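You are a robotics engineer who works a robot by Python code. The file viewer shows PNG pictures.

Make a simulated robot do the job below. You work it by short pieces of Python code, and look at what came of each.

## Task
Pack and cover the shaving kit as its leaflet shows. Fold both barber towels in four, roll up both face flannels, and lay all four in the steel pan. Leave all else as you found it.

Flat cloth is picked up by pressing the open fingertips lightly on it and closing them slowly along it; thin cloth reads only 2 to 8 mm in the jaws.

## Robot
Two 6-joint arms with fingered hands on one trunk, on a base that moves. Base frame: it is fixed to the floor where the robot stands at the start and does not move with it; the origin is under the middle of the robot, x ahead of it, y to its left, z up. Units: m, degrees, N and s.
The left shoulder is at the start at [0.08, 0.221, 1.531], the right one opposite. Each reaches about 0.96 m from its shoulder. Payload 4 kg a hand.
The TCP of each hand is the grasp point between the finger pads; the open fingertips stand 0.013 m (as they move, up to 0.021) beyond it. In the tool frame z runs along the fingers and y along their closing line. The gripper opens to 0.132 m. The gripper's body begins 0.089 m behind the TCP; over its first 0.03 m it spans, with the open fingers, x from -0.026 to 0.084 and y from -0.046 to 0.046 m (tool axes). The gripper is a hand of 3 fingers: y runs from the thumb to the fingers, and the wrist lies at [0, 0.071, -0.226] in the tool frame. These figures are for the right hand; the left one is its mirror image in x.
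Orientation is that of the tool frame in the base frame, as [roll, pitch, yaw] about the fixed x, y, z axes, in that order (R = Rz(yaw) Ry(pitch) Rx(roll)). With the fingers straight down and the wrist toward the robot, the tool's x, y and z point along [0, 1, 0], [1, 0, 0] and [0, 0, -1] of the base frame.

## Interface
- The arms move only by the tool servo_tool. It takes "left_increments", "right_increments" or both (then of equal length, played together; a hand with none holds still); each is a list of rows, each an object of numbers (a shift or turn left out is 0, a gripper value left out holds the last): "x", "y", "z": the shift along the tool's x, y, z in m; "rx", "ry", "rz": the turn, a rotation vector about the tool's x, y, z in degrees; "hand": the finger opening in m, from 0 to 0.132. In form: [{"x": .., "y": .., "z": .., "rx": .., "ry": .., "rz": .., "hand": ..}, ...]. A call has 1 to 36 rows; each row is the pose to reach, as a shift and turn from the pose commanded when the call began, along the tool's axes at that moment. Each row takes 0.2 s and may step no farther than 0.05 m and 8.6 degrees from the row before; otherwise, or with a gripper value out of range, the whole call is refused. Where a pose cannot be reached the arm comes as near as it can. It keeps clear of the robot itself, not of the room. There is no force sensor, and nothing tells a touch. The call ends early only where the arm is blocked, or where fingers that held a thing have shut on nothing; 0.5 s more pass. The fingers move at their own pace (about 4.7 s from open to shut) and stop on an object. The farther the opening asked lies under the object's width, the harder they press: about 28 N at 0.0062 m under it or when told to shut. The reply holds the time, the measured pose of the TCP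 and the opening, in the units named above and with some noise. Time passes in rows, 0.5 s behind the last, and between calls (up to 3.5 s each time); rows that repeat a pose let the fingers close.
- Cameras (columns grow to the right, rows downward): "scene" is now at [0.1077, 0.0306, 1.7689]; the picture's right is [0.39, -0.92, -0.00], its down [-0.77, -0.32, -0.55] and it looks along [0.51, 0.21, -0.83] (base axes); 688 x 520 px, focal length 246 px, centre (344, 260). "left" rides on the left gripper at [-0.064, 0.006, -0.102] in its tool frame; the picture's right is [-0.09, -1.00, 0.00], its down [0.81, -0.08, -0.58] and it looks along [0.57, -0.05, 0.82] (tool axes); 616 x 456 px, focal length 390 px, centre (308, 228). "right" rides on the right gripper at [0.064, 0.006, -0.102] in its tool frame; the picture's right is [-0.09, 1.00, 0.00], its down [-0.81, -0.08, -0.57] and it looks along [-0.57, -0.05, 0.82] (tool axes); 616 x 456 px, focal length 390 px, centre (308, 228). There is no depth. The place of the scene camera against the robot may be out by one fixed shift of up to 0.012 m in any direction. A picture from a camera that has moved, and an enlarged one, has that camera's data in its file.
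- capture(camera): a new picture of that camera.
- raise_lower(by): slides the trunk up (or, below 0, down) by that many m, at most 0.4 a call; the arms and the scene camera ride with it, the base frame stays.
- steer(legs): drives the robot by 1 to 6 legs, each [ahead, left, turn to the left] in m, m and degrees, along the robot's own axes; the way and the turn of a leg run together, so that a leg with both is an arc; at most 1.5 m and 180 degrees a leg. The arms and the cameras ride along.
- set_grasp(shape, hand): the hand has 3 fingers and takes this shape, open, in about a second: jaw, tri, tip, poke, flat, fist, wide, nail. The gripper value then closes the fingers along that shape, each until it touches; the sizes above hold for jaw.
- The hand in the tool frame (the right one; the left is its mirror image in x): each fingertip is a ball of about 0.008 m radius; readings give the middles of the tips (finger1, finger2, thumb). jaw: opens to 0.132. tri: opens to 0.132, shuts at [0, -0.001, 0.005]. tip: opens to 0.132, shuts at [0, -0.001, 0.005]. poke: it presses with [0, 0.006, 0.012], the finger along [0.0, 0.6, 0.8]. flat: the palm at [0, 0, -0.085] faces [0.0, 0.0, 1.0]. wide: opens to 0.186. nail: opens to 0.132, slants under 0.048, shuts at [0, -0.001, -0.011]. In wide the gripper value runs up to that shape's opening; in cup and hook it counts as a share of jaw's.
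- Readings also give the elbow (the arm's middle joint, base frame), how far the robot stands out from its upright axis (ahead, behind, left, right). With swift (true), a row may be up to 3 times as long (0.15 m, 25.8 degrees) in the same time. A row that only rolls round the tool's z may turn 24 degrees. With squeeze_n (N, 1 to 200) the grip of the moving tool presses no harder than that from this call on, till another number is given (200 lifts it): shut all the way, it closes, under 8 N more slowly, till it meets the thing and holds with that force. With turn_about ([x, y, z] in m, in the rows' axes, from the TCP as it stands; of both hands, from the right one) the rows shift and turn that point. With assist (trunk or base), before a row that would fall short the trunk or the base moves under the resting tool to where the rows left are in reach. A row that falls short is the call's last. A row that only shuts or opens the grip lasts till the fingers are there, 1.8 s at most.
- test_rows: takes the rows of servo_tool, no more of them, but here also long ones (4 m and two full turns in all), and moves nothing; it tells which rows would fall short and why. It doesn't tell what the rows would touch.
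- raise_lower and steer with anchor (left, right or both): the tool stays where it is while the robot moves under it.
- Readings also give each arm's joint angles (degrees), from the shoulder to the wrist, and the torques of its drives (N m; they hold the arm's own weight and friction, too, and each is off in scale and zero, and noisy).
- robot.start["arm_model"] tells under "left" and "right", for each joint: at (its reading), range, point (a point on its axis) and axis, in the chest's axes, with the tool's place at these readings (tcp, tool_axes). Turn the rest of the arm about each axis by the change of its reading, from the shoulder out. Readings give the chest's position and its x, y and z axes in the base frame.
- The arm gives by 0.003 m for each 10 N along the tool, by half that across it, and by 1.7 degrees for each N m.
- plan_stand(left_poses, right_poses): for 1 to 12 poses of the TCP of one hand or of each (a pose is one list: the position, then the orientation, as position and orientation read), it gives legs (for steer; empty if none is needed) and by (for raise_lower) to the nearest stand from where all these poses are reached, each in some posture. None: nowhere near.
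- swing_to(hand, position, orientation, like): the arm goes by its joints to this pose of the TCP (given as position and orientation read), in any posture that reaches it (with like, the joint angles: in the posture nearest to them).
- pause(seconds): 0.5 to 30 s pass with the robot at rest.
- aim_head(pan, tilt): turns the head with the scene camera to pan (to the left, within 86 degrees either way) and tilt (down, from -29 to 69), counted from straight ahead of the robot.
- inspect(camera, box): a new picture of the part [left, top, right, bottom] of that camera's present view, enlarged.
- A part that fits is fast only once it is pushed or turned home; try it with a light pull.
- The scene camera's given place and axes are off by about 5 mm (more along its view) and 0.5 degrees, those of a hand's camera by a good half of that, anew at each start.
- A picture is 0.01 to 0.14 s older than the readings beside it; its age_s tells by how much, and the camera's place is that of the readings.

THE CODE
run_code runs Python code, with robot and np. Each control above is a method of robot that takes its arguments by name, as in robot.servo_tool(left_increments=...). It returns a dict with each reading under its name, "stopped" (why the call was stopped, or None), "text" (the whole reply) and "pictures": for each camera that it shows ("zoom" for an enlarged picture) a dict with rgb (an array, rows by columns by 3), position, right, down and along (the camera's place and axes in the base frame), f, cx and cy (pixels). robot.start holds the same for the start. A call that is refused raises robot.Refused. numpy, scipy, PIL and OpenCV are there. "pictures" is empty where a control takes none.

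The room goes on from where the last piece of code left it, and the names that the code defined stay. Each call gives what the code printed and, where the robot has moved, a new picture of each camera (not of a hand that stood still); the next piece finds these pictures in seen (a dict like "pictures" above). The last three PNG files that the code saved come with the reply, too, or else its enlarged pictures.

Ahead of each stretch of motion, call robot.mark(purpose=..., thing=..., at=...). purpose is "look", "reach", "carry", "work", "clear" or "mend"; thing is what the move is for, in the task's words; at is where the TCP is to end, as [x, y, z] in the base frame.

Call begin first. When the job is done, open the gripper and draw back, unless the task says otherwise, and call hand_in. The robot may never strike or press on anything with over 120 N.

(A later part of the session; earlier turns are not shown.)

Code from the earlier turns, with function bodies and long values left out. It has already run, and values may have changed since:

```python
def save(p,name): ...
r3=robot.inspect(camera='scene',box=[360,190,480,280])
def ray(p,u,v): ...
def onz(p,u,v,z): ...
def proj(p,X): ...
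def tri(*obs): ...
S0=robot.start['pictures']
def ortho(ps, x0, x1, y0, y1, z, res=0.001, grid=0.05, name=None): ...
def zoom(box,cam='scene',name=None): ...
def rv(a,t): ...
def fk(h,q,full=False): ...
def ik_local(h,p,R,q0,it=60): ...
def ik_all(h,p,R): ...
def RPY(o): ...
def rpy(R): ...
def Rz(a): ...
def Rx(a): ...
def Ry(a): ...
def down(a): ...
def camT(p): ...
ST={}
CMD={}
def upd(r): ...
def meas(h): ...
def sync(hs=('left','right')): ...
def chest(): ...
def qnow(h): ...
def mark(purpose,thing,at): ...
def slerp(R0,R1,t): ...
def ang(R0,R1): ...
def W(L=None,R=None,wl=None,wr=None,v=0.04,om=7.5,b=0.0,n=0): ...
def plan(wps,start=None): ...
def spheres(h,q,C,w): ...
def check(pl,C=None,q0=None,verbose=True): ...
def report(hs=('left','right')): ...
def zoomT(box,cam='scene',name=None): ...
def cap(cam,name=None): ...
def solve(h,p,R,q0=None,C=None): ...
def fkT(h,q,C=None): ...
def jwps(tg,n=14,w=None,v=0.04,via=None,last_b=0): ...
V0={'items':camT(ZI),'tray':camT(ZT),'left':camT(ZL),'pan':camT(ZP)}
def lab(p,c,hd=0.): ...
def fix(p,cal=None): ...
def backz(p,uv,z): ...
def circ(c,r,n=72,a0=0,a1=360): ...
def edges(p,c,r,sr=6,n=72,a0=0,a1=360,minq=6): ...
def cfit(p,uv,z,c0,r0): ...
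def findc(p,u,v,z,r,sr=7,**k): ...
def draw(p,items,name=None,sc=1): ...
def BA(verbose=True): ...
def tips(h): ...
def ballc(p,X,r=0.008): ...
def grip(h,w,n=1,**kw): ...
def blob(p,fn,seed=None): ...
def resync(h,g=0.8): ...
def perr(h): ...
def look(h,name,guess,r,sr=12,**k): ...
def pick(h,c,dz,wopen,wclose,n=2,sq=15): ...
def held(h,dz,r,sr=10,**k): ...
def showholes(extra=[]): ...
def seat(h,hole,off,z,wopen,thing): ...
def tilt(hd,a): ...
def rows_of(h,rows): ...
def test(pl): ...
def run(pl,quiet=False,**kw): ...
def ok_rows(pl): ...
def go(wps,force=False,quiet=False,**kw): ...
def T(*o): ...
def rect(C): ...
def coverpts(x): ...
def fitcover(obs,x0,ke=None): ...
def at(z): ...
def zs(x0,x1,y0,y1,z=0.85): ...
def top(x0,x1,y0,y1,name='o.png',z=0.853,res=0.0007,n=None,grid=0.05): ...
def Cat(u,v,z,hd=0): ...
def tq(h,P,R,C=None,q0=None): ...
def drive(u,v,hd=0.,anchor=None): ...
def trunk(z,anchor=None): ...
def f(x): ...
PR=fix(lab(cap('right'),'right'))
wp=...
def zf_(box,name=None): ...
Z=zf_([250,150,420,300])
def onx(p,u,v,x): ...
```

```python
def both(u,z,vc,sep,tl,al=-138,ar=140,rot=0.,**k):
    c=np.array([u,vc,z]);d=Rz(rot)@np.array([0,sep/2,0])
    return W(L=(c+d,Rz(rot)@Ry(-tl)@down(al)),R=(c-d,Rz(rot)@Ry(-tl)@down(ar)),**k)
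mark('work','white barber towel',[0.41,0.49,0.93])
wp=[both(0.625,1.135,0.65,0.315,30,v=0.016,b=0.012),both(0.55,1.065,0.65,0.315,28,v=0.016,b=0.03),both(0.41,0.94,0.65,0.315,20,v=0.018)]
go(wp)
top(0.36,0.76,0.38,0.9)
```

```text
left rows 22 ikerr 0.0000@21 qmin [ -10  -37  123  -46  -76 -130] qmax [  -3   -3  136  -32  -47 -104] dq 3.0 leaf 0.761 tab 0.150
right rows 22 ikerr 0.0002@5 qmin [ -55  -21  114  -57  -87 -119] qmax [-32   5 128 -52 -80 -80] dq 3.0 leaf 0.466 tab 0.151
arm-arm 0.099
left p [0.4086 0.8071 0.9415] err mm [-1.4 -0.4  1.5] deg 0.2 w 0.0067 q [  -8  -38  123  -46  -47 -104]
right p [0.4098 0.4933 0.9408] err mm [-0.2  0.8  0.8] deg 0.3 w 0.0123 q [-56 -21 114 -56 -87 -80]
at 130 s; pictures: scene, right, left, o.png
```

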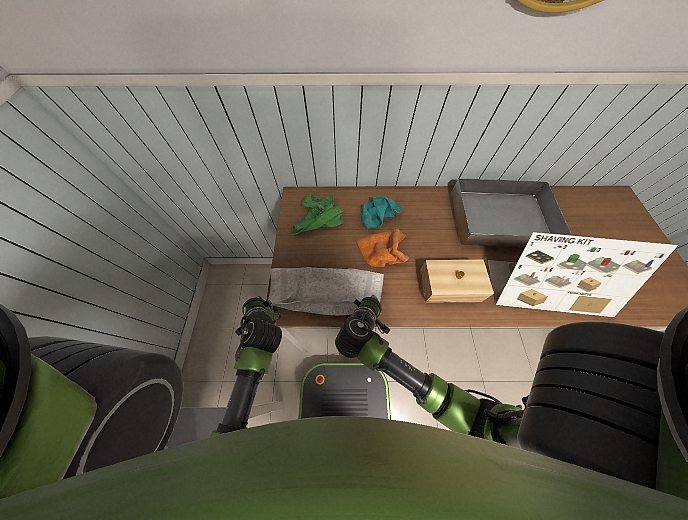

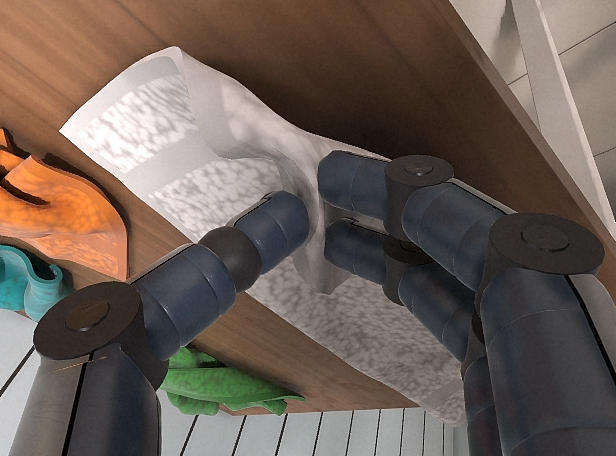

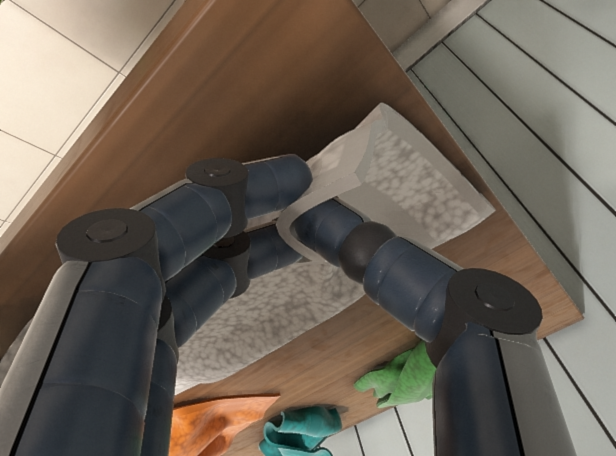

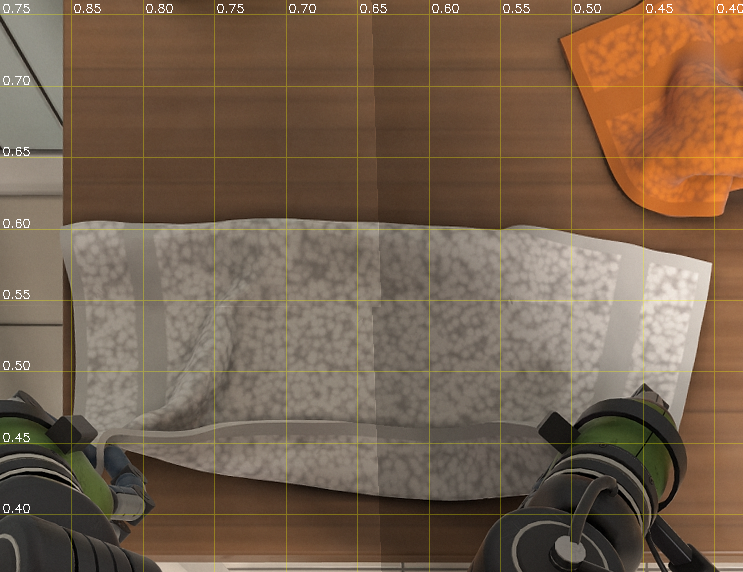

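```python
mark('work','white barber towel',[0.385,0.452,0.915])
go([W(L=[0.378,0.812,0.915],R=[0.392,0.452,0.915],v=0.008)])
top(0.33,0.70,0.36,0.9)
```

```text
left rows 7 ikerr 0.0001@6 qmin [  -8  -41  120  -51  -46 -103] qmax [ -8 -38 122 -47 -42 -97] dq 1.0 leaf 0.781 tab 0.125
right rows 7 ikerr 0.0001@0 qmin [-55 -27 113 -57 -86 -79] qmax [-52 -22 114 -56 -81 -76] dq 1.0 leaf 0.443 tab 0.126
arm-arm 0.119
left p [0.3775 0.8125 0.9163] err mm [-0.5  0.5  1.3] deg 0.2 w 0.0067 q [ -7 -42 120 -51 -42 -97]
right p [0.3921 0.4536 0.9156] err mm [0.1 1.6 0.6] deg 0.3 w 0.0123 q [-53 -28 114 -57 -82 -75]
at 133 s; pictures: scene, right, left, o.png
```

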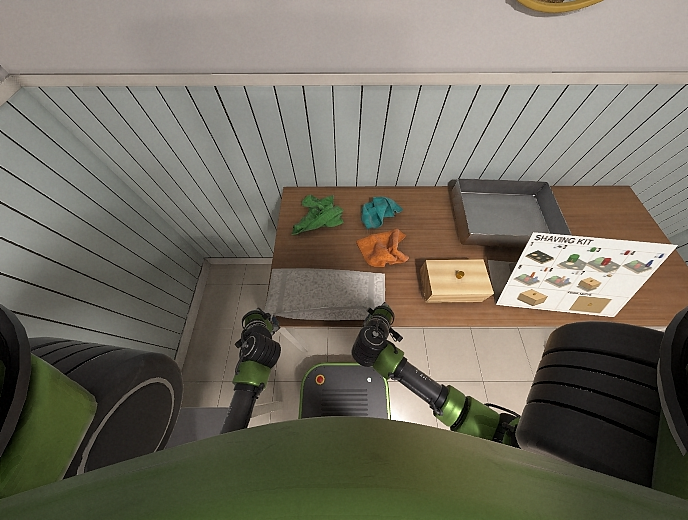

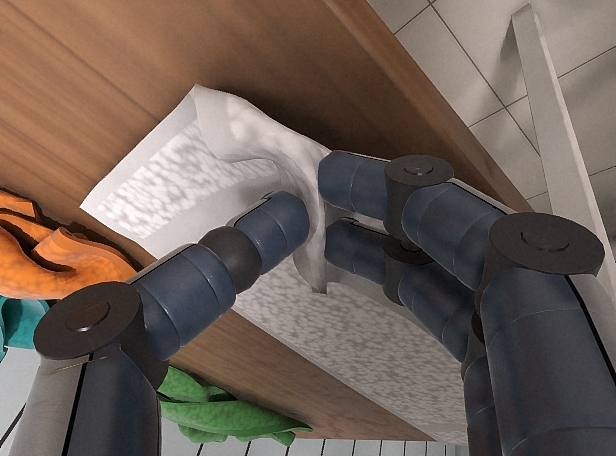

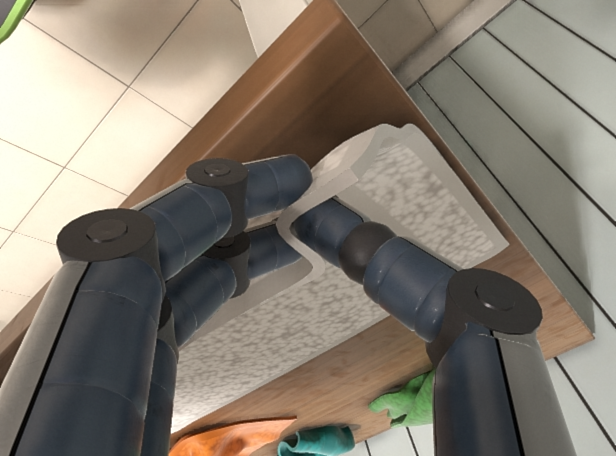

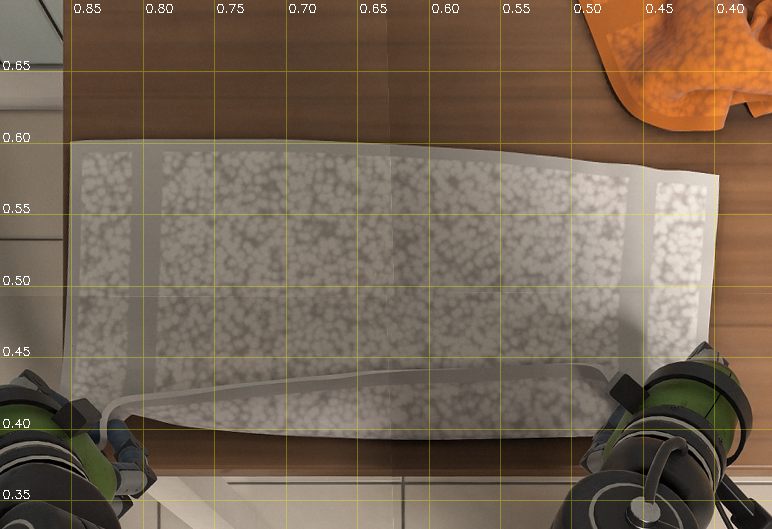

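```python
mark('work','white barber towel',[0.548,0.438,0.874])
wp=[W(L=([0.42,0.813,0.955],Ry(-15)@down(-142)),R=([0.42,0.447,0.945],Ry(-15)@down(137)),v=0.016,b=0.03),
    W(L=([0.52,0.815,0.955],Ry(-7)@down(-150)),R=([0.495,0.442,0.94],Ry(-7)@down(130)),v=0.016,b=0.04),
    W(L=([0.582,0.817,0.90],down(-157)),R=([0.542,0.439,0.895],down(124)),v=0.014,b=0.01),
    W(L=[0.589,0.817,0.876],R=[0.548,0.438,0.875],v=0.008)]
go(wp)
top(0.36,0.70,0.36,0.9)
```

```text
left rows 19 ikerr 0.0001@18 qmin [  -6  -39   89  -46  -59 -154] qmax [   2    0  124  -17  -44 -105] dq 7.0 leaf 0.762 tab 0.095
right rows 19 ikerr 0.0001@16 qmin [ -50  -26   85  -55  -85 -100] qmax [-24   3 117 -39 -81 -80] dq 4.0 leaf 0.400 tab 0.094
arm-arm 0.159
left p [0.59   0.8172 0.8771] err mm [1.  0.2 1.1] deg 0.3 w 0.0067 q [   2    0   90  -17  -53 -153]
right p [0.5487 0.44   0.8751] err mm [0.7 2.  0.1] deg 0.2 w 0.0115 q [-24   3  86 -40 -82 -97]
at 138 s; pictures: scene, right, left, o.png
```

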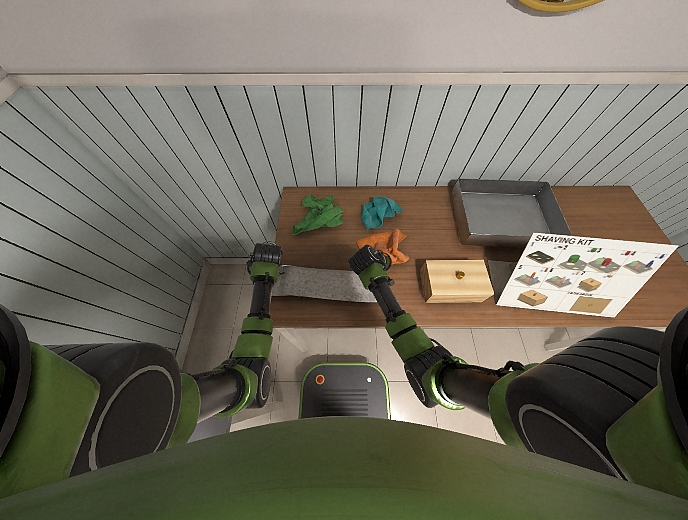

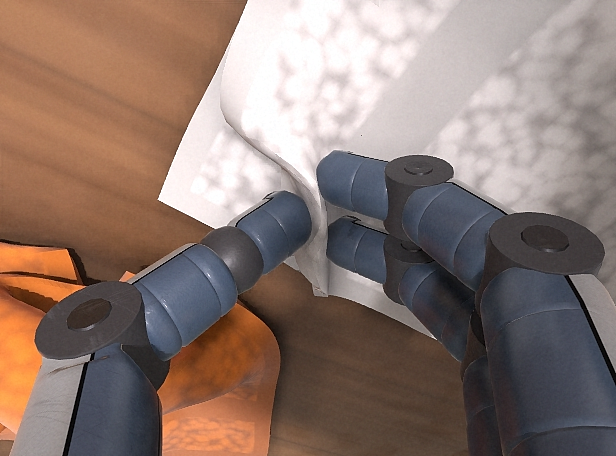

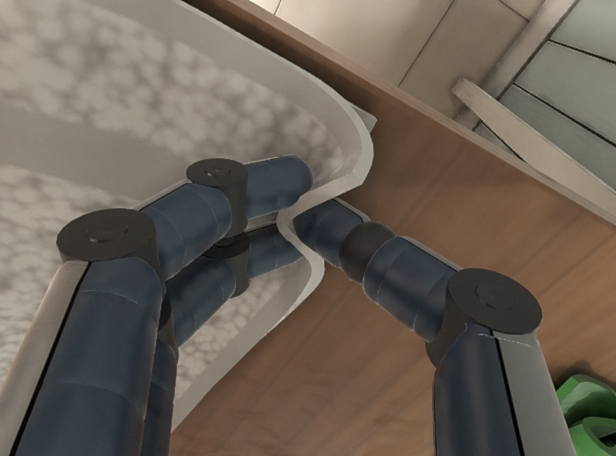

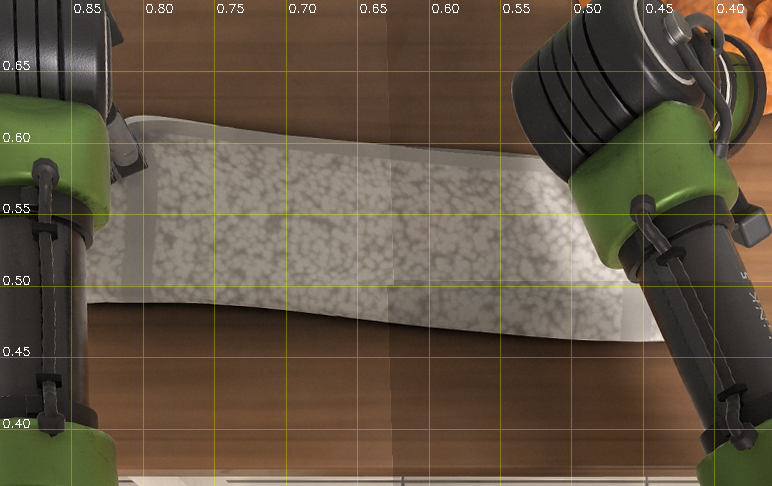

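```python
def hc(h,name=None): return fix(lab(cap(h,name),h))
PL=hc('left');PR=hc('right')
print(onz(PL,376,120,0.855),onz(PR,160,199,0.855),'top corner',onz(PL,362,183,0.882))
mark('clear','white barber towel',[0.557,0.423,0.92])
pl_,Rl_=CMD['left'];pr_,Rr_=CMD['right']
go([W(L=pl_+[-0.007,0,-0.001],R=pr_-0.016*Rr_[:,1],wl=0.034,wr=0.038,n=7)],quiet=True)
a=cap('left','a.png');a=cap('right','b.png');report()
```

```text
[0.6    0.8496 0.855 ] [0.5783 0.3967 0.855 ] top corner [0.598  0.8385 0.882 ]
left p [0.5812 0.8167 0.876 ] err mm [-0.8 -0.3  1. ] deg 0.3 w 0.0333 q [   2   -2   91  -17  -53 -153]
right p [0.5583 0.4266 0.8754] err mm [1.3 1.8 0.4] deg 0.1 w 0.0377 q [-22   3  85 -39 -81 -99]
at 140 s; pictures: scene, right, left, a.png, b.png
```

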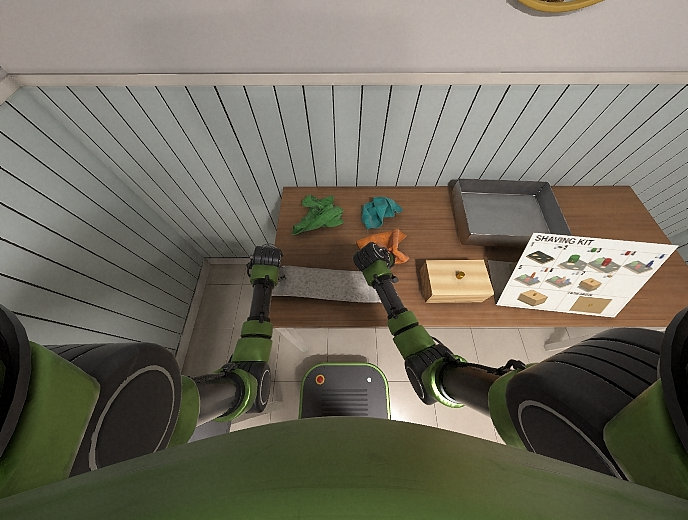

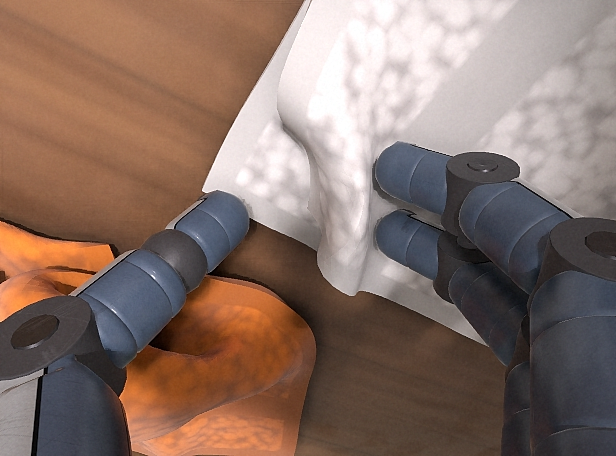

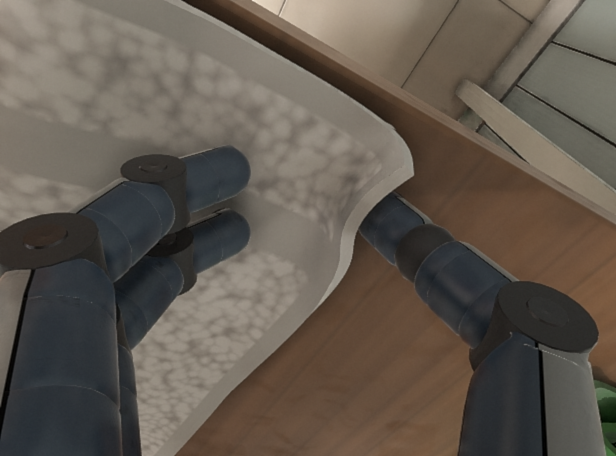

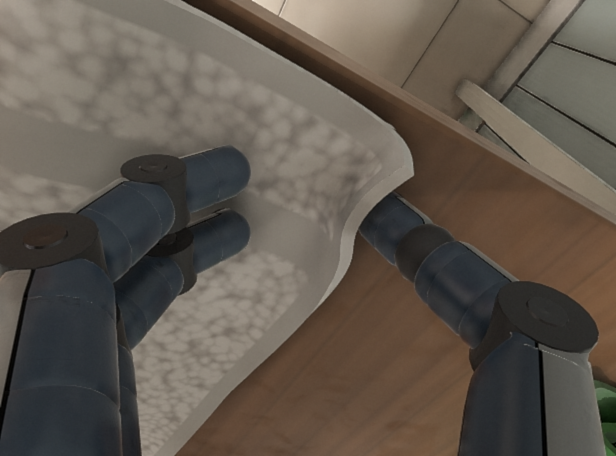

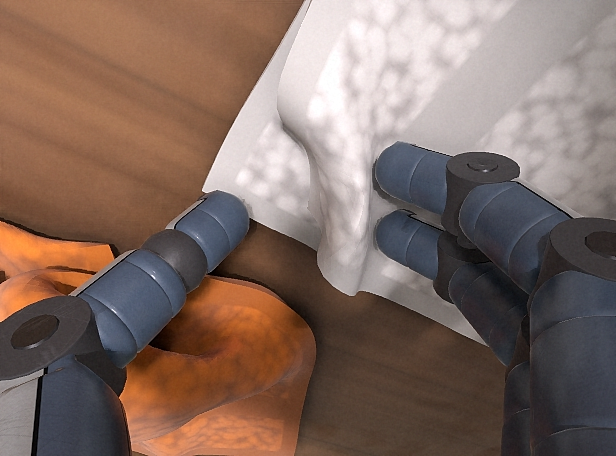

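```python
arc=[[0.523,0.425,0.868],[0.526,0.48,0.96],[0.533,0.63,1.02],[0.542,0.78,0.96],[0.545,0.835,0.88]]
for nm,h,C,a,q0 in [('L now','left',Cat(0.068,0.559,1.52),-90,None),('L hi','left',Cat(0.068,0.559,1.585),-90,None),('L .40','left',Cat(0.068,0.40,1.55),-90,None),('L .3','left',Cat(0.068,0.30,1.52),-90,None),
    ('L +90','left',Cat(0.068,0.559,1.52),90,[0,10,100,30,-80,120]),('R -90','right',Cat(0.068,0.559,1.52),-90,[0,10,100,30,-80,120]),('R 90','right',Cat(0.068,0.559,1.52),90,None)]:
    print(nm,[tq(h,P,down(a),C,q0) for P in arc])
```

```text
L now [([-48, 39, 30, -26, -100, -39], 0.0), ([-44, 24, 71, -32, -115, -56], 0.039), ([-30, 12, 99, -43, -115, -81], 0.064), ([-10, 4, 99, -41, -106, -91], 0.0), ([-2, 3, 86, -40, -91, -88], 0.0)]
L hi [([-48, 48, 2, -25, -82, -31], 0.031), ([-44, 26, 57, -29, -111, -50], 0.0), ([-30, 10, 90, -39, -115, -73], 0.01), ([-10, 3, 88, -40, -98, -83], 0.0), ([-2, 6, 72, -40, -82, -80], 0.0)]
L .40 [([-35, 15, 63, -32, -102, -55], 0.0), ([-29, 8, 88, -38, -113, -71], 0.0), ([-9, 3, 105, -42, -109, -95], 0.0), ([13, 4, 94, -39, -88, -104], 0.0), ([20, 8, 75, -40, -72, -101], 0.0)]
L .3 [([-24, 5, 81, -37, -102, -69], 0.0), ([-16, 3, 100, -41, -110, -86], 0.0), ([6, 3, 109, -41, -104, -109], 0.0), ([25, 9, 92, -36, -83, -117], 0.0), ([31, 14, 72, -37, -67, -113], 0.0)]
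L +90 [([-37, 16, 68, 36, -62, 116], 0.0), ([-31, 10, 91, 34, -80, 121], 0.0), ([-12, 4, 108, 40, -100, 113], 0.0), ([10, 4, 99, 41, -106, 90], 0.0), ([17, 6, 82, 38, -100, 76], 0.0)]
R -90 [([-2, 0, 87, 40, -87, 90], 0.0), ([-11, 1, 102, 39, -93, 106], 0.0), ([-30, 12, 99, 34, -88, 126], 0.0), ([-43, 26, 67, 31, -67, 128], 0.0), ([-47, 43, 24, 40, -43, 113], 0.0)]
R 90 [([-23, 5, 82, -37, -102, -70], 0.0), ([-29, 9, 93, -39, -115, -74], 0.015), ([-43, 25, 80, -37, -115, -64], 0.092), ([-52, 62, 2, -23, -96, -33], 0.01), ([-55, 45, 28, -21, -102, -34], 0.076)]
at 140 s; pictures: none, as the robot has not moved
```

```python
pl_,Rl_=CMD['left'];pr_,Rr_=CMD['right']
mark('clear','white barber towel',[0.60,0.82,0.96])
p1=pl_-0.012*Rl_[:,1]+[0,0,0.002]
go([W(L=p1,wl=0.056,R=pr_+[0,0,0.02],n=4,b=0.005,v=0.01),W(L=p1+[0.012,0.005,0.03],R=pr_+[0,-0.005,0.06],v=0.015,b=0.02),
    W(L=([0.64,0.80,1.0],down(-120)),R=([0.56,0.33,1.06],Ry(-15)@down(128)),v=0.03)])
Zp=zf_([440,170,580,276],'a.png')
top(0.40,0.70,0.36,0.9)
```

```text
left rows 12 ikerr 0.0002@5 qmin [  -5   -1   89  -36  -88 -154] qmax [   3   13   94  -16  -52 -120] dq 8.0 leaf 0.722 tab 0.095
right rows 12 ikerr 0.0001@3 qmin [ -21   -6   86  -39  -87 -122] qmax [ -9   3 123 -36 -81 -99] dq 6.0 leaf 0.319 tab 0.099
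arm-arm 0.197
left p [0.6392 0.7993 1.001 ] err mm [-0.8 -0.7  1. ] deg 0.4 w 0.0545 q [  -5   13   94  -35  -88 -120]
right p [0.5611 0.3309 1.0599] err mm [ 1.1  0.9 -0.1] deg 0.2 w 0.0377 q [  -9   -6  124  -36  -82 -122]
at 143 s; pictures: scene, right, left, a.png, o.png
```

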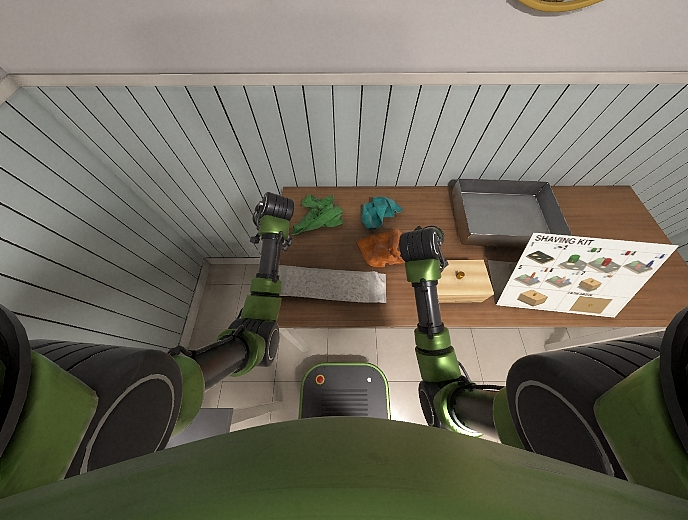

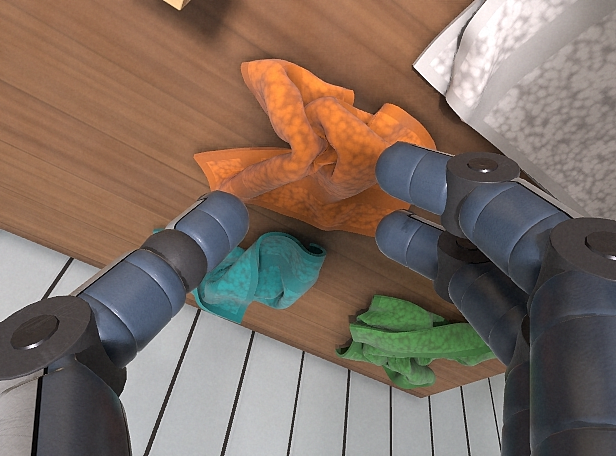

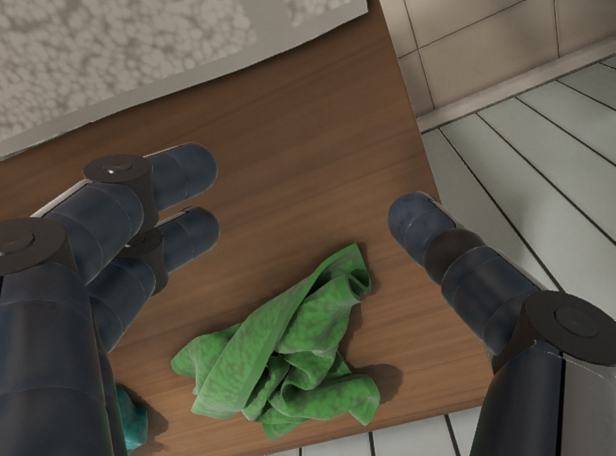

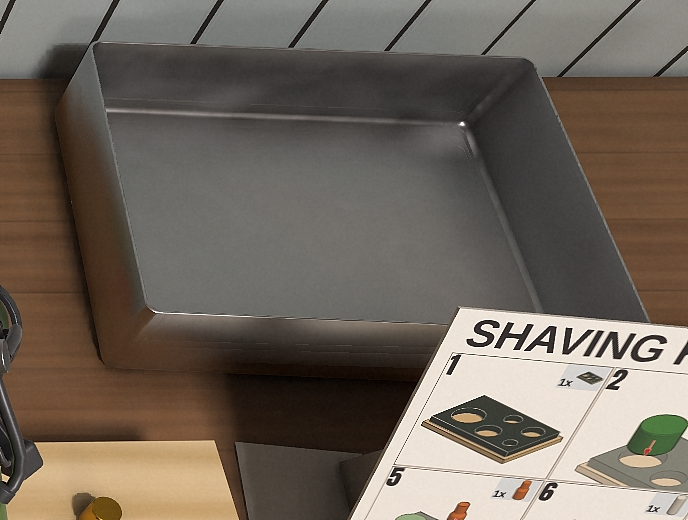

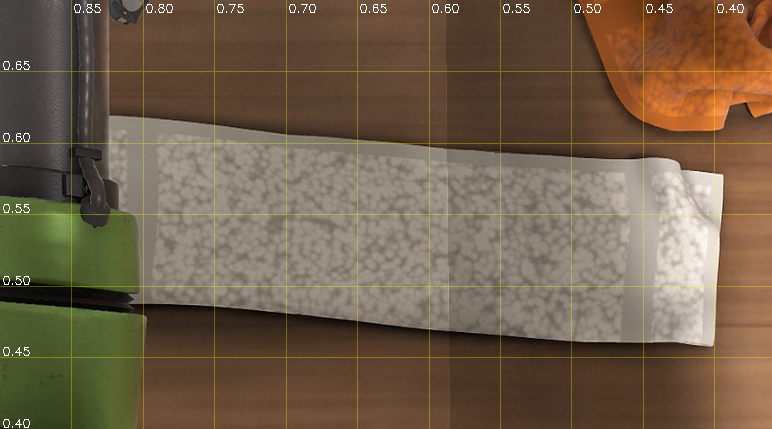

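```python
P0=fix(V0['pan'])
for k,a,b in [('FL',(127,67),(93,42)),('FR',(623,168),(532,59)),('NL',(41,342),(148,311)),('floorFL',(124,141),(100,111)),('floorFR',(571,236),(463,124))]:
    print(k,tri((P0,*a),(Zp,*b)))
zr=0.93
print([onz(P0,u,v,zr) for u,v in[(127,67),(623,168),(611,470),(41,342)]],[onz(Zp,u,v,zr) for u,v in[(93,42),(532,59),(650,322),(445,324),(148,311)]])
print('leaflet TL',tri((Zp,457,307),(fix(lab(camT(r3['pictures']['zoom']),'scene',-9.1)),181,352)))
S=fix(lab(cap('scene'),'scene'));S00=fix(lab(camT(S0['scene']),'scene',-9.1))
print('TR',tri((S,677,245),(S00,531,291)),'BL',onz(S,496,304,0.85),'BR',onz(S00,486,361,0.85))
```

```text
FL (array([1.0043, 0.0439, 0.9426]), [0.0009, 0.0009])
FR (array([ 0.9867, -0.3537,  0.9383]), [0.0001, 0.0001])
NL (array([0.7136, 0.0616, 0.9386]), [0.0003, 0.0003])
floorFL (array([0.9537, 0.0343, 0.9083]), [0.0004, 0.0004])
floorFR (array([ 0.9827, -0.3444,  0.8577]), [0.0003, 0.0003])
[array([1.0166, 0.0444, 0.93  ]), array([ 0.9954, -0.3573,  0.93  ]), array([ 0.7042, -0.3398,  0.93  ]), array([0.7194, 0.0621, 0.93  ])] [array([1.0185, 0.0354, 0.93  ]), array([ 0.9952, -0.3631,  0.93  ]), array([ 0.7073, -0.3468,  0.93  ]), array([ 0.7061, -0.1806,  0.93  ]), array([0.7196, 0.0562, 0.93  ])]
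leaflet TL (array([ 0.5991, -0.0276,  1.1132]), [0.0005, 0.0005])
TR (array([ 0.5525, -0.4462,  1.1122]), [0.0009, 0.0009]) BL [ 0.4537 -0.0141  0.85  ] BR [ 0.3993 -0.429   0.85  ]
at 143 s; pictures: none, as the robot has not moved
```

```python
LF=[np.array(c) for c in ([0.4537,-0.0141,0.85],[0.399,-0.429,0.85],[0.5525,-0.446,1.113],[0.599,-0.0276,1.113])]
LFP=np.array([(1-s)*((1-t)*LF[0]+t*LF[1])+s*((1-t)*LF[3]+t*LF[2]) for s in np.linspace(0,1,16) for t in np.linspace(0,1,22)])
mark('reach','white barber towel',[0.518,0.435,0.868])
drive(0.07,0.36)
go([W(L=([0.525,0.45,0.93],down(-95)),wl=0.046,v=0.03,b=0.02),W(L=([0.518,0.436,0.895],down(-93)),v=0.015)])
PL=hc('left');ortho([PL],0.44,0.62,0.36,0.56,0.858,res=0.0004,name='a.png');print(tips('left'))
```

```text
chest [0.069  0.3613 1.5198] heading -0.5
left rows 10 ikerr 0.0000@5 qmin [ -30    6   84  -41 -110 -114] qmax [ -8  11  95 -37 -91 -69] dq 6.0 leaf 0.344 tab 0.114
arm-arm 0.124
left p [0.5183 0.4352 0.8945] err mm [ 0.3 -0.8 -0.5] deg 0.3 w 0.046 q [ -30    7   84  -37 -108  -69]
[[0.5044 0.4047 0.889 ]
 [0.5288 0.4041 0.8891]
 [0.5204 0.4675 0.8907]]
at 148 s; pictures: scene, right, left, a.png
```

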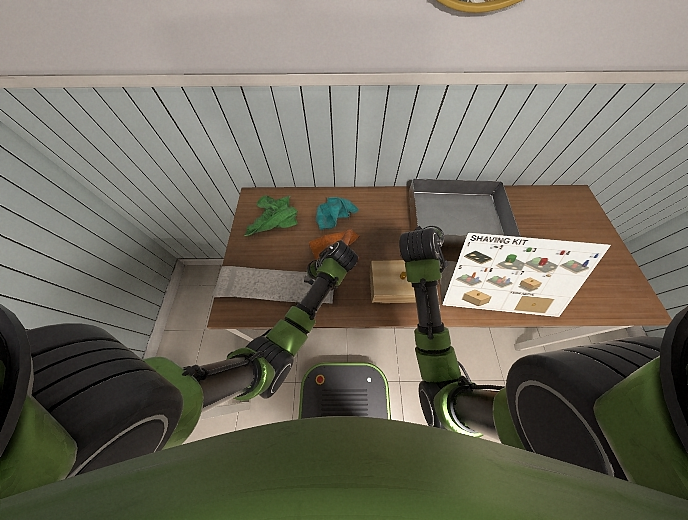

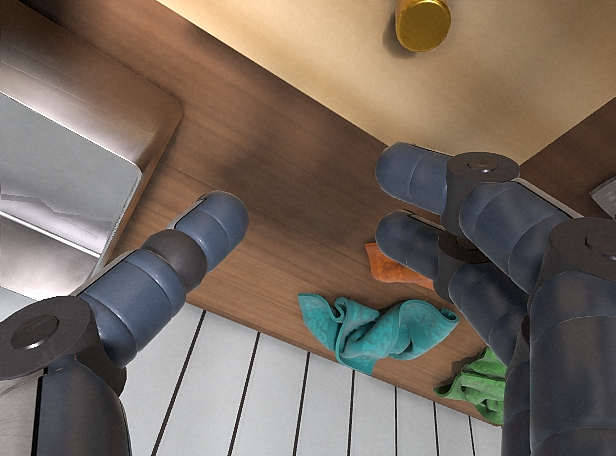

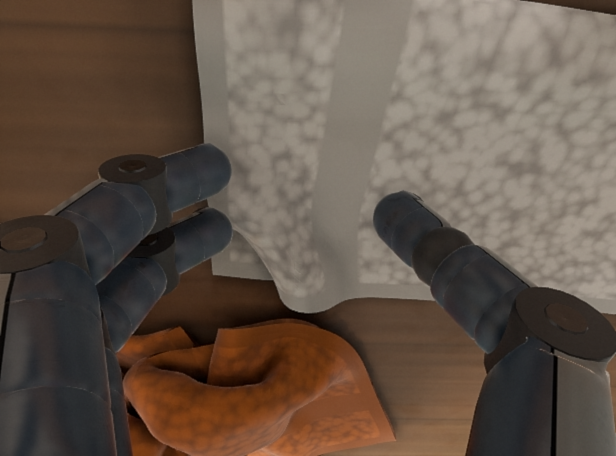

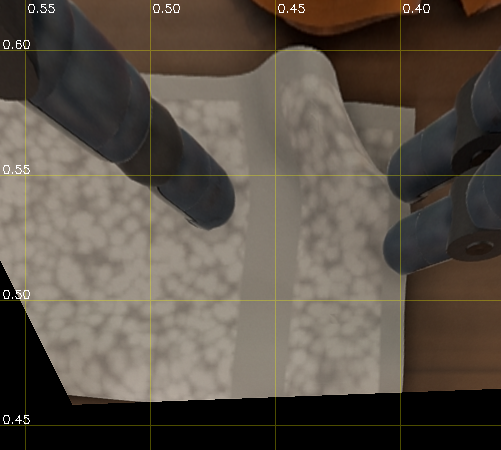

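```python
def pinch(h,P,w0,shift=0.0,z=None,sq=25,n=7):
    "down onto P with opening w0, then close; shift: TCP shift along tool y while closing"
    k=h[0].upper();kw='w'+h[0];P=np.array(P,float)
    go([W(**{k:P+[0,0,0.008],kw:w0},v=0.011),W(**{k:P},v=0.005)],quiet=True);report([h])
    R=CMD[h][1]
    go([W(**{k:P+shift*R[:,1],kw:0.01},n=n),W(**{kw:0.0},n=3)],squeeze_n=sq,quiet=True);report([h])
resync('left')
pinch('left',[0.518,0.436,0.868],0.046,shift=-0.016)
save(zs(0.44,0.62,0.36,0.56),'a.png')
```

```text
left p [0.5182 0.4356 0.8704] err mm [ 0.2 -0.4  2.4] deg 0.2 w 0.0465 q [ -30    7   80  -36 -105  -66]
left p [0.5188 0.4515 0.8696] err mm [ 0.  -0.5  1.6] deg 0.2 w 0.0135 q [ -28    6   81  -37 -104  -68]
at 152 s; pictures: scene, left, a.png
```

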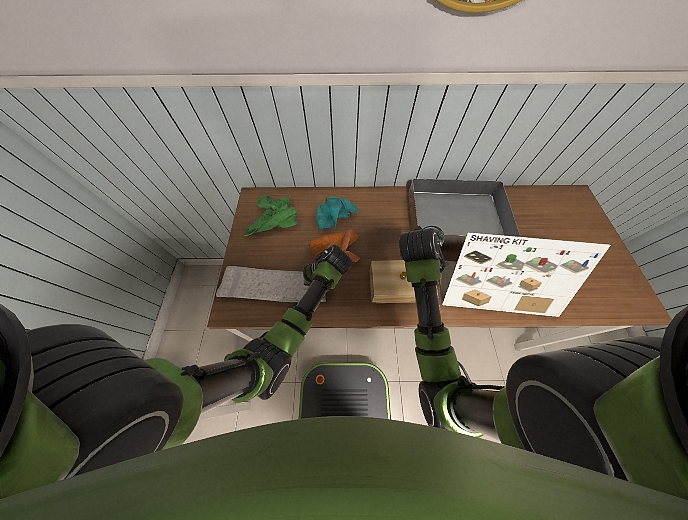

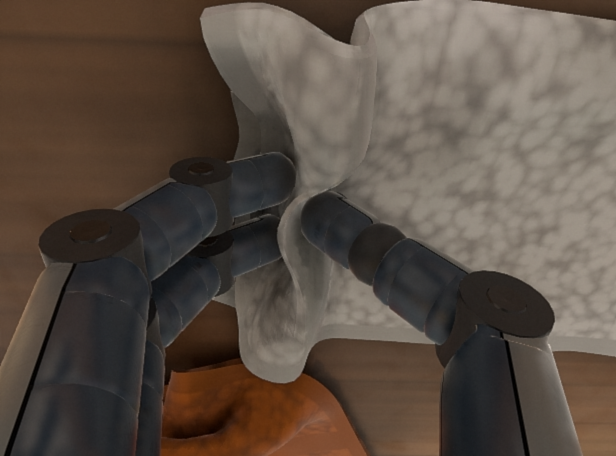

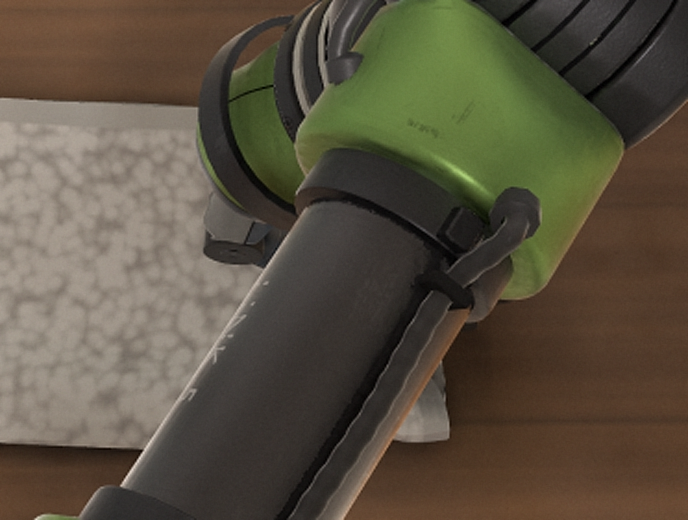

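```python
mark('work','white barber towel',[0.545,0.796,0.885])
go([W(L=[0.519,0.458,0.895],v=0.01,b=0.008),W(L=([0.522,0.50,0.965],tilt(-90,4)@Ry(-4)@down(-93)),v=0.018)])
save(zs(0.44,0.62,0.40,0.62),'a.png')
```

```text
left rows 8 ikerr 0.0002@2 qmin [ -28    0   82  -38 -109  -82] qmax [ -20    6  104  -37 -104  -69] dq 4.0 leaf 0.359 tab 0.096
arm-arm 0.148
left p [0.5216 0.5007 0.965 ] err mm [-0.4  0.7  0. ] deg 0.3 w 0.013 q [ -20    0  105  -38 -109  -82]
at 154 s; pictures: scene, left, a.png
```

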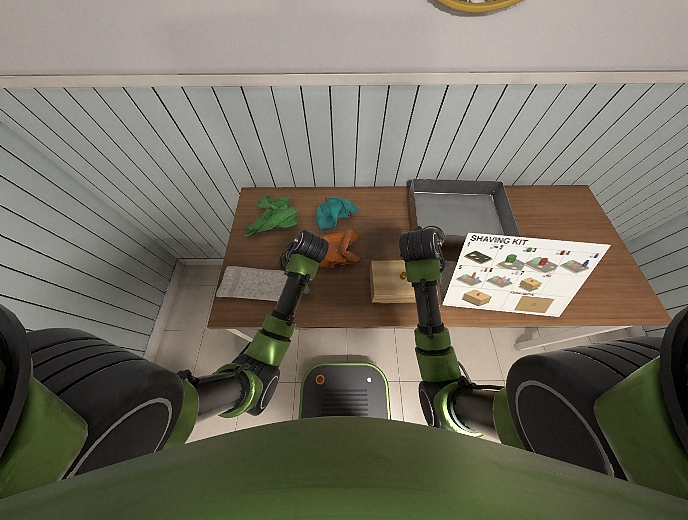

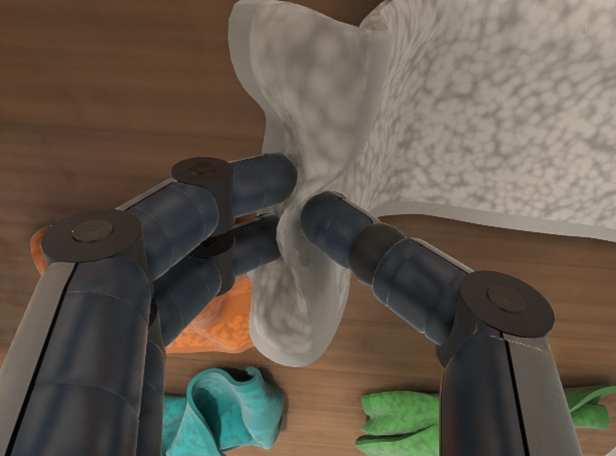

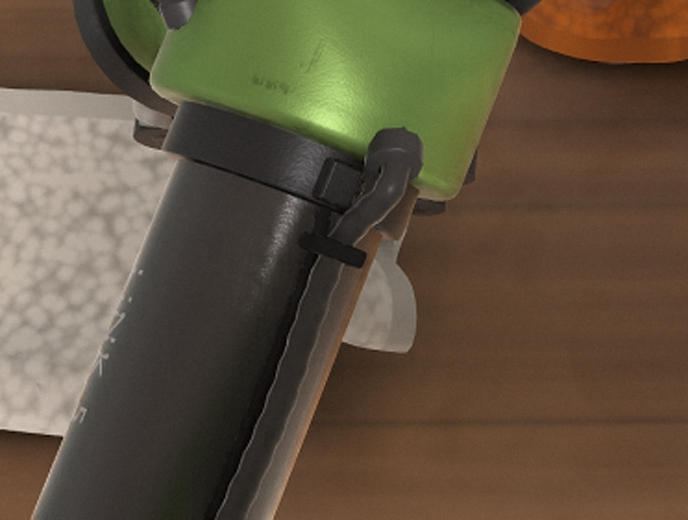

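```python
go([W(L=([0.528,0.58,1.0],Ry(-5)@down(-94)),v=0.02,b=0.04),W(L=([0.538,0.70,0.99],Ry(-2)@down(-94)),v=0.02,b=0.04),W(L=([0.547,0.785,0.93],tilt(-90,8)@down(-94)),v=0.018,b=0.02),W(L=([0.548,0.795,0.892],tilt(-90,12)@down(-94)),v=0.01)])
top(0.42,0.70,0.55,0.9,z=0.86);PL=hc('left')
```

```text
left rows 21 ikerr 0.0000@15 qmin [ -18   -1   82  -42 -108 -117] qmax [ 26   9 111 -24 -77 -85] dq 3.0 leaf 0.449 tab 0.109
arm-arm 0.176
left p [0.5474 0.7957 0.8925] err mm [-0.6  0.7  0.5] deg 0.0 w 0.0127 q [  27    9   83  -24  -78 -118]
at 159 s; pictures: scene, left, o.png
```

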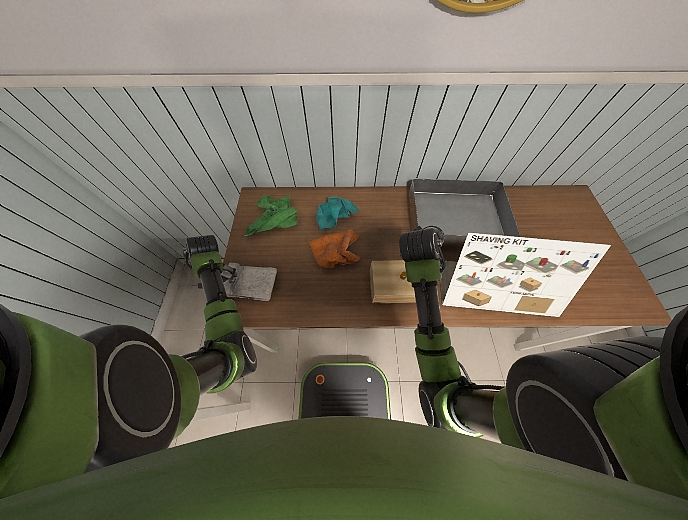

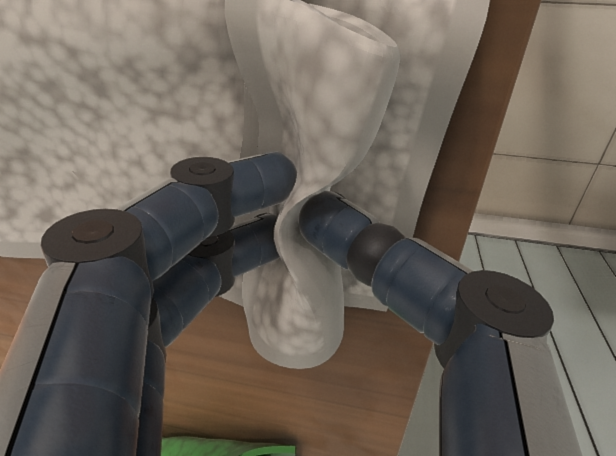

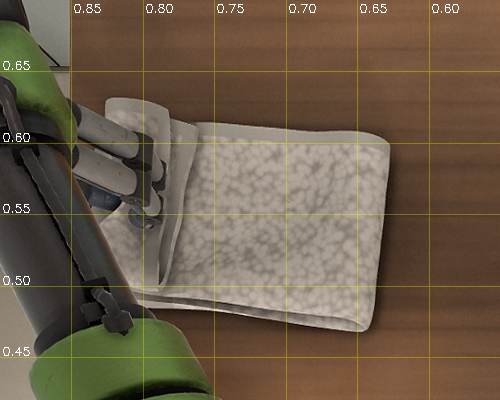

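```python
mark('clear','white barber towel',[0.55,0.85,0.95])
go([W(L=([0.549,0.803,0.893],tilt(-90,25)@down(-94)),v=0.008,om=5),W(L=[0.549,0.815,0.902],wl=0.05,n=7)],quiet=True)
top(0.42,0.70,0.55,0.9,z=0.86)
```

```text
at 161 s; pictures: scene, left, o.png
```

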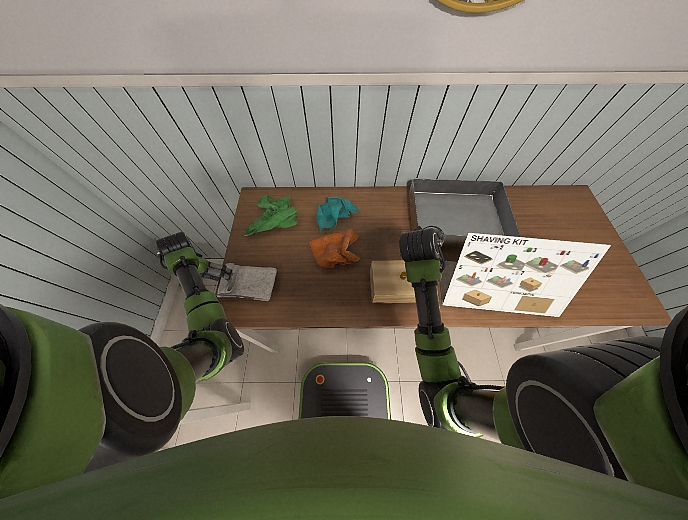

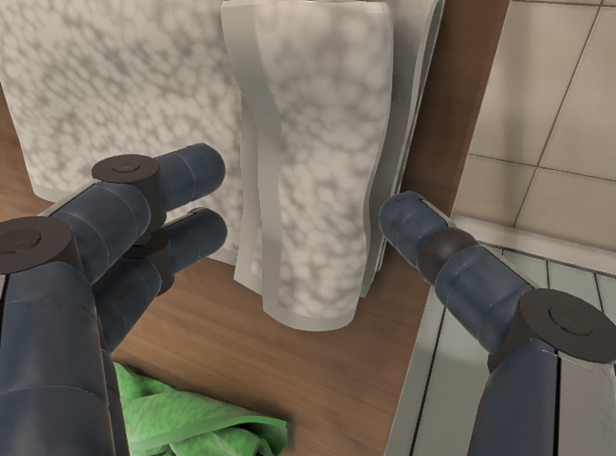

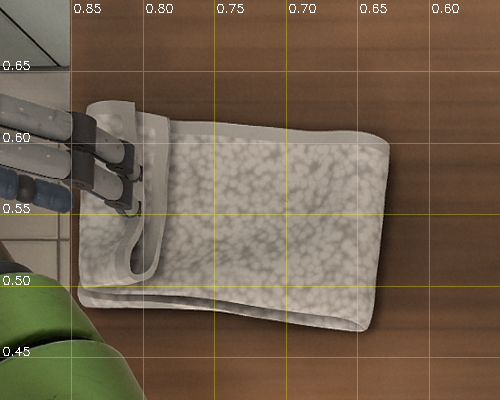

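```python
def tipat(h,X,R,w,which='f'):
    "TCP that puts the middle of the fingertips (f) or the thumb tip (t) at X"
    return np.array(X,float)-R@np.array([0,(w/2+0.008)*(1 if which=='f' else -1),0.005 if which=='f' else 0.004])
Rs=tilt(86,8)@down(-94)
mark('mend','white barber towel',tipat('left',[0.556,0.865,0.885],Rs,0.095))
go([W(L=(tipat('left',[0.546,0.762,0.905],Rs,0.095),Rs),wl=0.095,n=8,b=0.01),W(L=tipat('left',[0.546,0.757,0.8765],Rs,0.095),v=0.01),
    W(L=tipat('left',[0.549,0.80,0.8775],Rs,0.095),v=0.01,b=0.01),W(L=tipat('left',[0.553,0.855,0.884],Rs,0.095),v=0.01,b=0.01),W(L=tipat('left',[0.553,0.875,0.92],Rs,0.095),v=0.015)])
top(0.42,0.70,0.55,0.9,z=0.86)
```

```text
left rows 24 ikerr 0.0002@10 qmin [  19    6   75  -46  -80 -125] qmax [  33   14   88  -15  -64 -104] dq 5.0 leaf 0.652 tab 0.107
arm-arm 0.320
left p [0.5565 0.9298 0.9325] err mm [-0.3  0.7 -0.2] deg 0.4 w 0.0945 q [  32   14   80  -41  -67 -118]
at 167 s; pictures: scene, left, o.png
```

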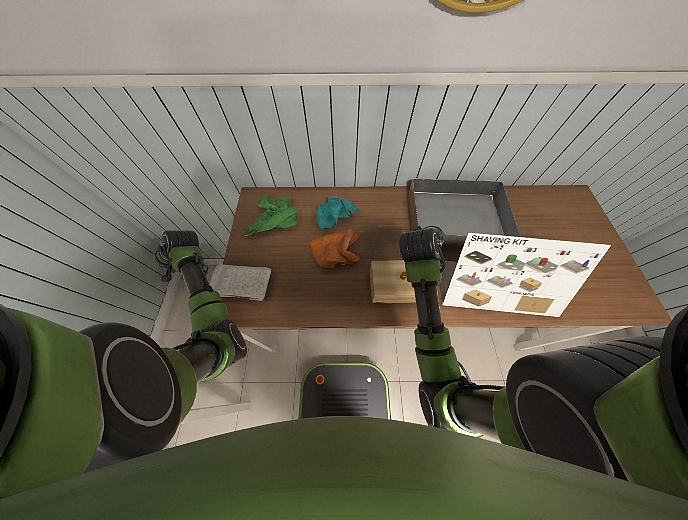

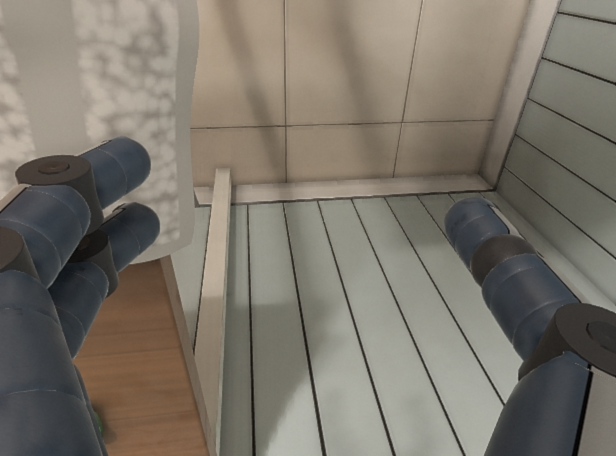

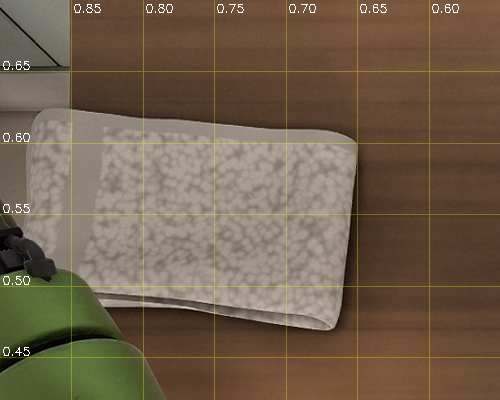

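```python
Z=zs(0.46,0.63,0.68,0.90);save(Z,'a.png');save(hc('left'),'b.png')
def clear(h,P,R,C,q0=None,w=0.02):
    q,e=solve(h,P,R,q0 if q0 is not None else [0,20,80,-30,-70,-110],C=C)
    c,r_=spheres(h,q,C,w);d=(np.linalg.norm(c[:,None]-LFP[None],axis=2).min(1)-r_).min()
    return q,e,d
for (u,v,z,hd) in [(0.24,-0.2,1.45,0),(0.24,-0.35,1.45,0),(0.24,-0.35,1.50,0),(0.24,-0.05,1.45,0),(0.24,-0.05,1.40,0),(0.24,-0.2,1.50,0),(0.24,-0.1,1.45,-15)]:
    C=Cat(u,v,z,hd);out=[]
    for P,R in [([0.92,-0.11,0.885],tilt(-90,35)@down(-93)),([0.78,-0.11,0.885],tilt(-90,35)@down(-93)),([0.92,-0.30,1.06],tilt(-90,35)@down(-93)),([0.92,-0.15,1.3],tilt(-90,50)@down(-93))]:
        q,e,d=clear('left',P,R,C);out.append((q.round().astype(int).tolist(),round(e,3),round(float(d),3)))
    print((u,v,z,hd),out)
```

```text
(0.24, -0.2, 1.45, 0) [([-6, 39, 45, -5, -82, -86], 0.0, 0.012), ([-7, 13, 86, -5, -98, -86], 0.0, -0.04), ([-23, 49, 55, -5, -105, -71], 0.0, 0.058), ([-4, 58, 79, 14, -115, -78], 0.122, 0.116)]
(0.24, -0.35, 1.45, 0) [([9, 40, 43, -5, -80, -100], 0.0, 0.012), ([11, 13, 85, -5, -96, -104], 0.0, -0.044), ([-9, 41, 70, -6, -110, -85], 0.0, 0.017), ([10, 59, 77, 14, -115, -92], 0.129, 0.123)]
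(0.24, -0.35, 1.5, 0) [([9, 51, 12, -5, -61, -99], 0.001, 0.119), ([11, 14, 77, -5, -88, -103], 0.0, -0.034), ([-9, 39, 65, -5, -104, -84], 0.0, 0.058), ([10, 54, 77, 13, -115, -94], 0.098, 0.137)]
(0.24, -0.05, 1.45, 0) [([-19, 55, 15, -6, -70, -71], 0.0, 0.109), ([-24, 19, 77, -5, -97, -69], 0.0, 0.012), ([-34, 75, 4, -5, -80, -58], 0.019, 0.215), ([-18, 61, 70, 11, -115, -67], 0.071, 0.153)]
(0.24, -0.05, 1.4, 0) [([-19, 46, 41, -5, -87, -73], 0.0, 0.05), ([-24, 20, 84, -5, -105, -69], 0.0, 0.015), ([-34, 77, 9, -5, -86, -58], 0.012, 0.176), ([-18, 67, 68, 12, -115, -66], 0.096, 0.141)]
(0.24, -0.2, 1.5, 0) [([-6, 46, 22, -6, -67, -85], 0.0, 0.092), ([-7, 13, 78, -5, -89, -85], 0.0, -0.029), ([-23, 48, 49, -5, -97, -70], 0.0, 0.103), ([-4, 53, 79, 13, -115, -80], 0.09, 0.131)]
(0.24, -0.1, 1.45, -15) [([1, 30, 61, -5, -90, -79], 0.0, 0.013), ([-3, 7, 94, -5, -101, -75], 0.0, -0.007), ([-16, 46, 62, -5, -108, -64], 0.0, 0.044), ([4, 53, 92, 15, -115, -69], 0.168, 0.113)]
at 167 s; pictures: a.png, b.png
```

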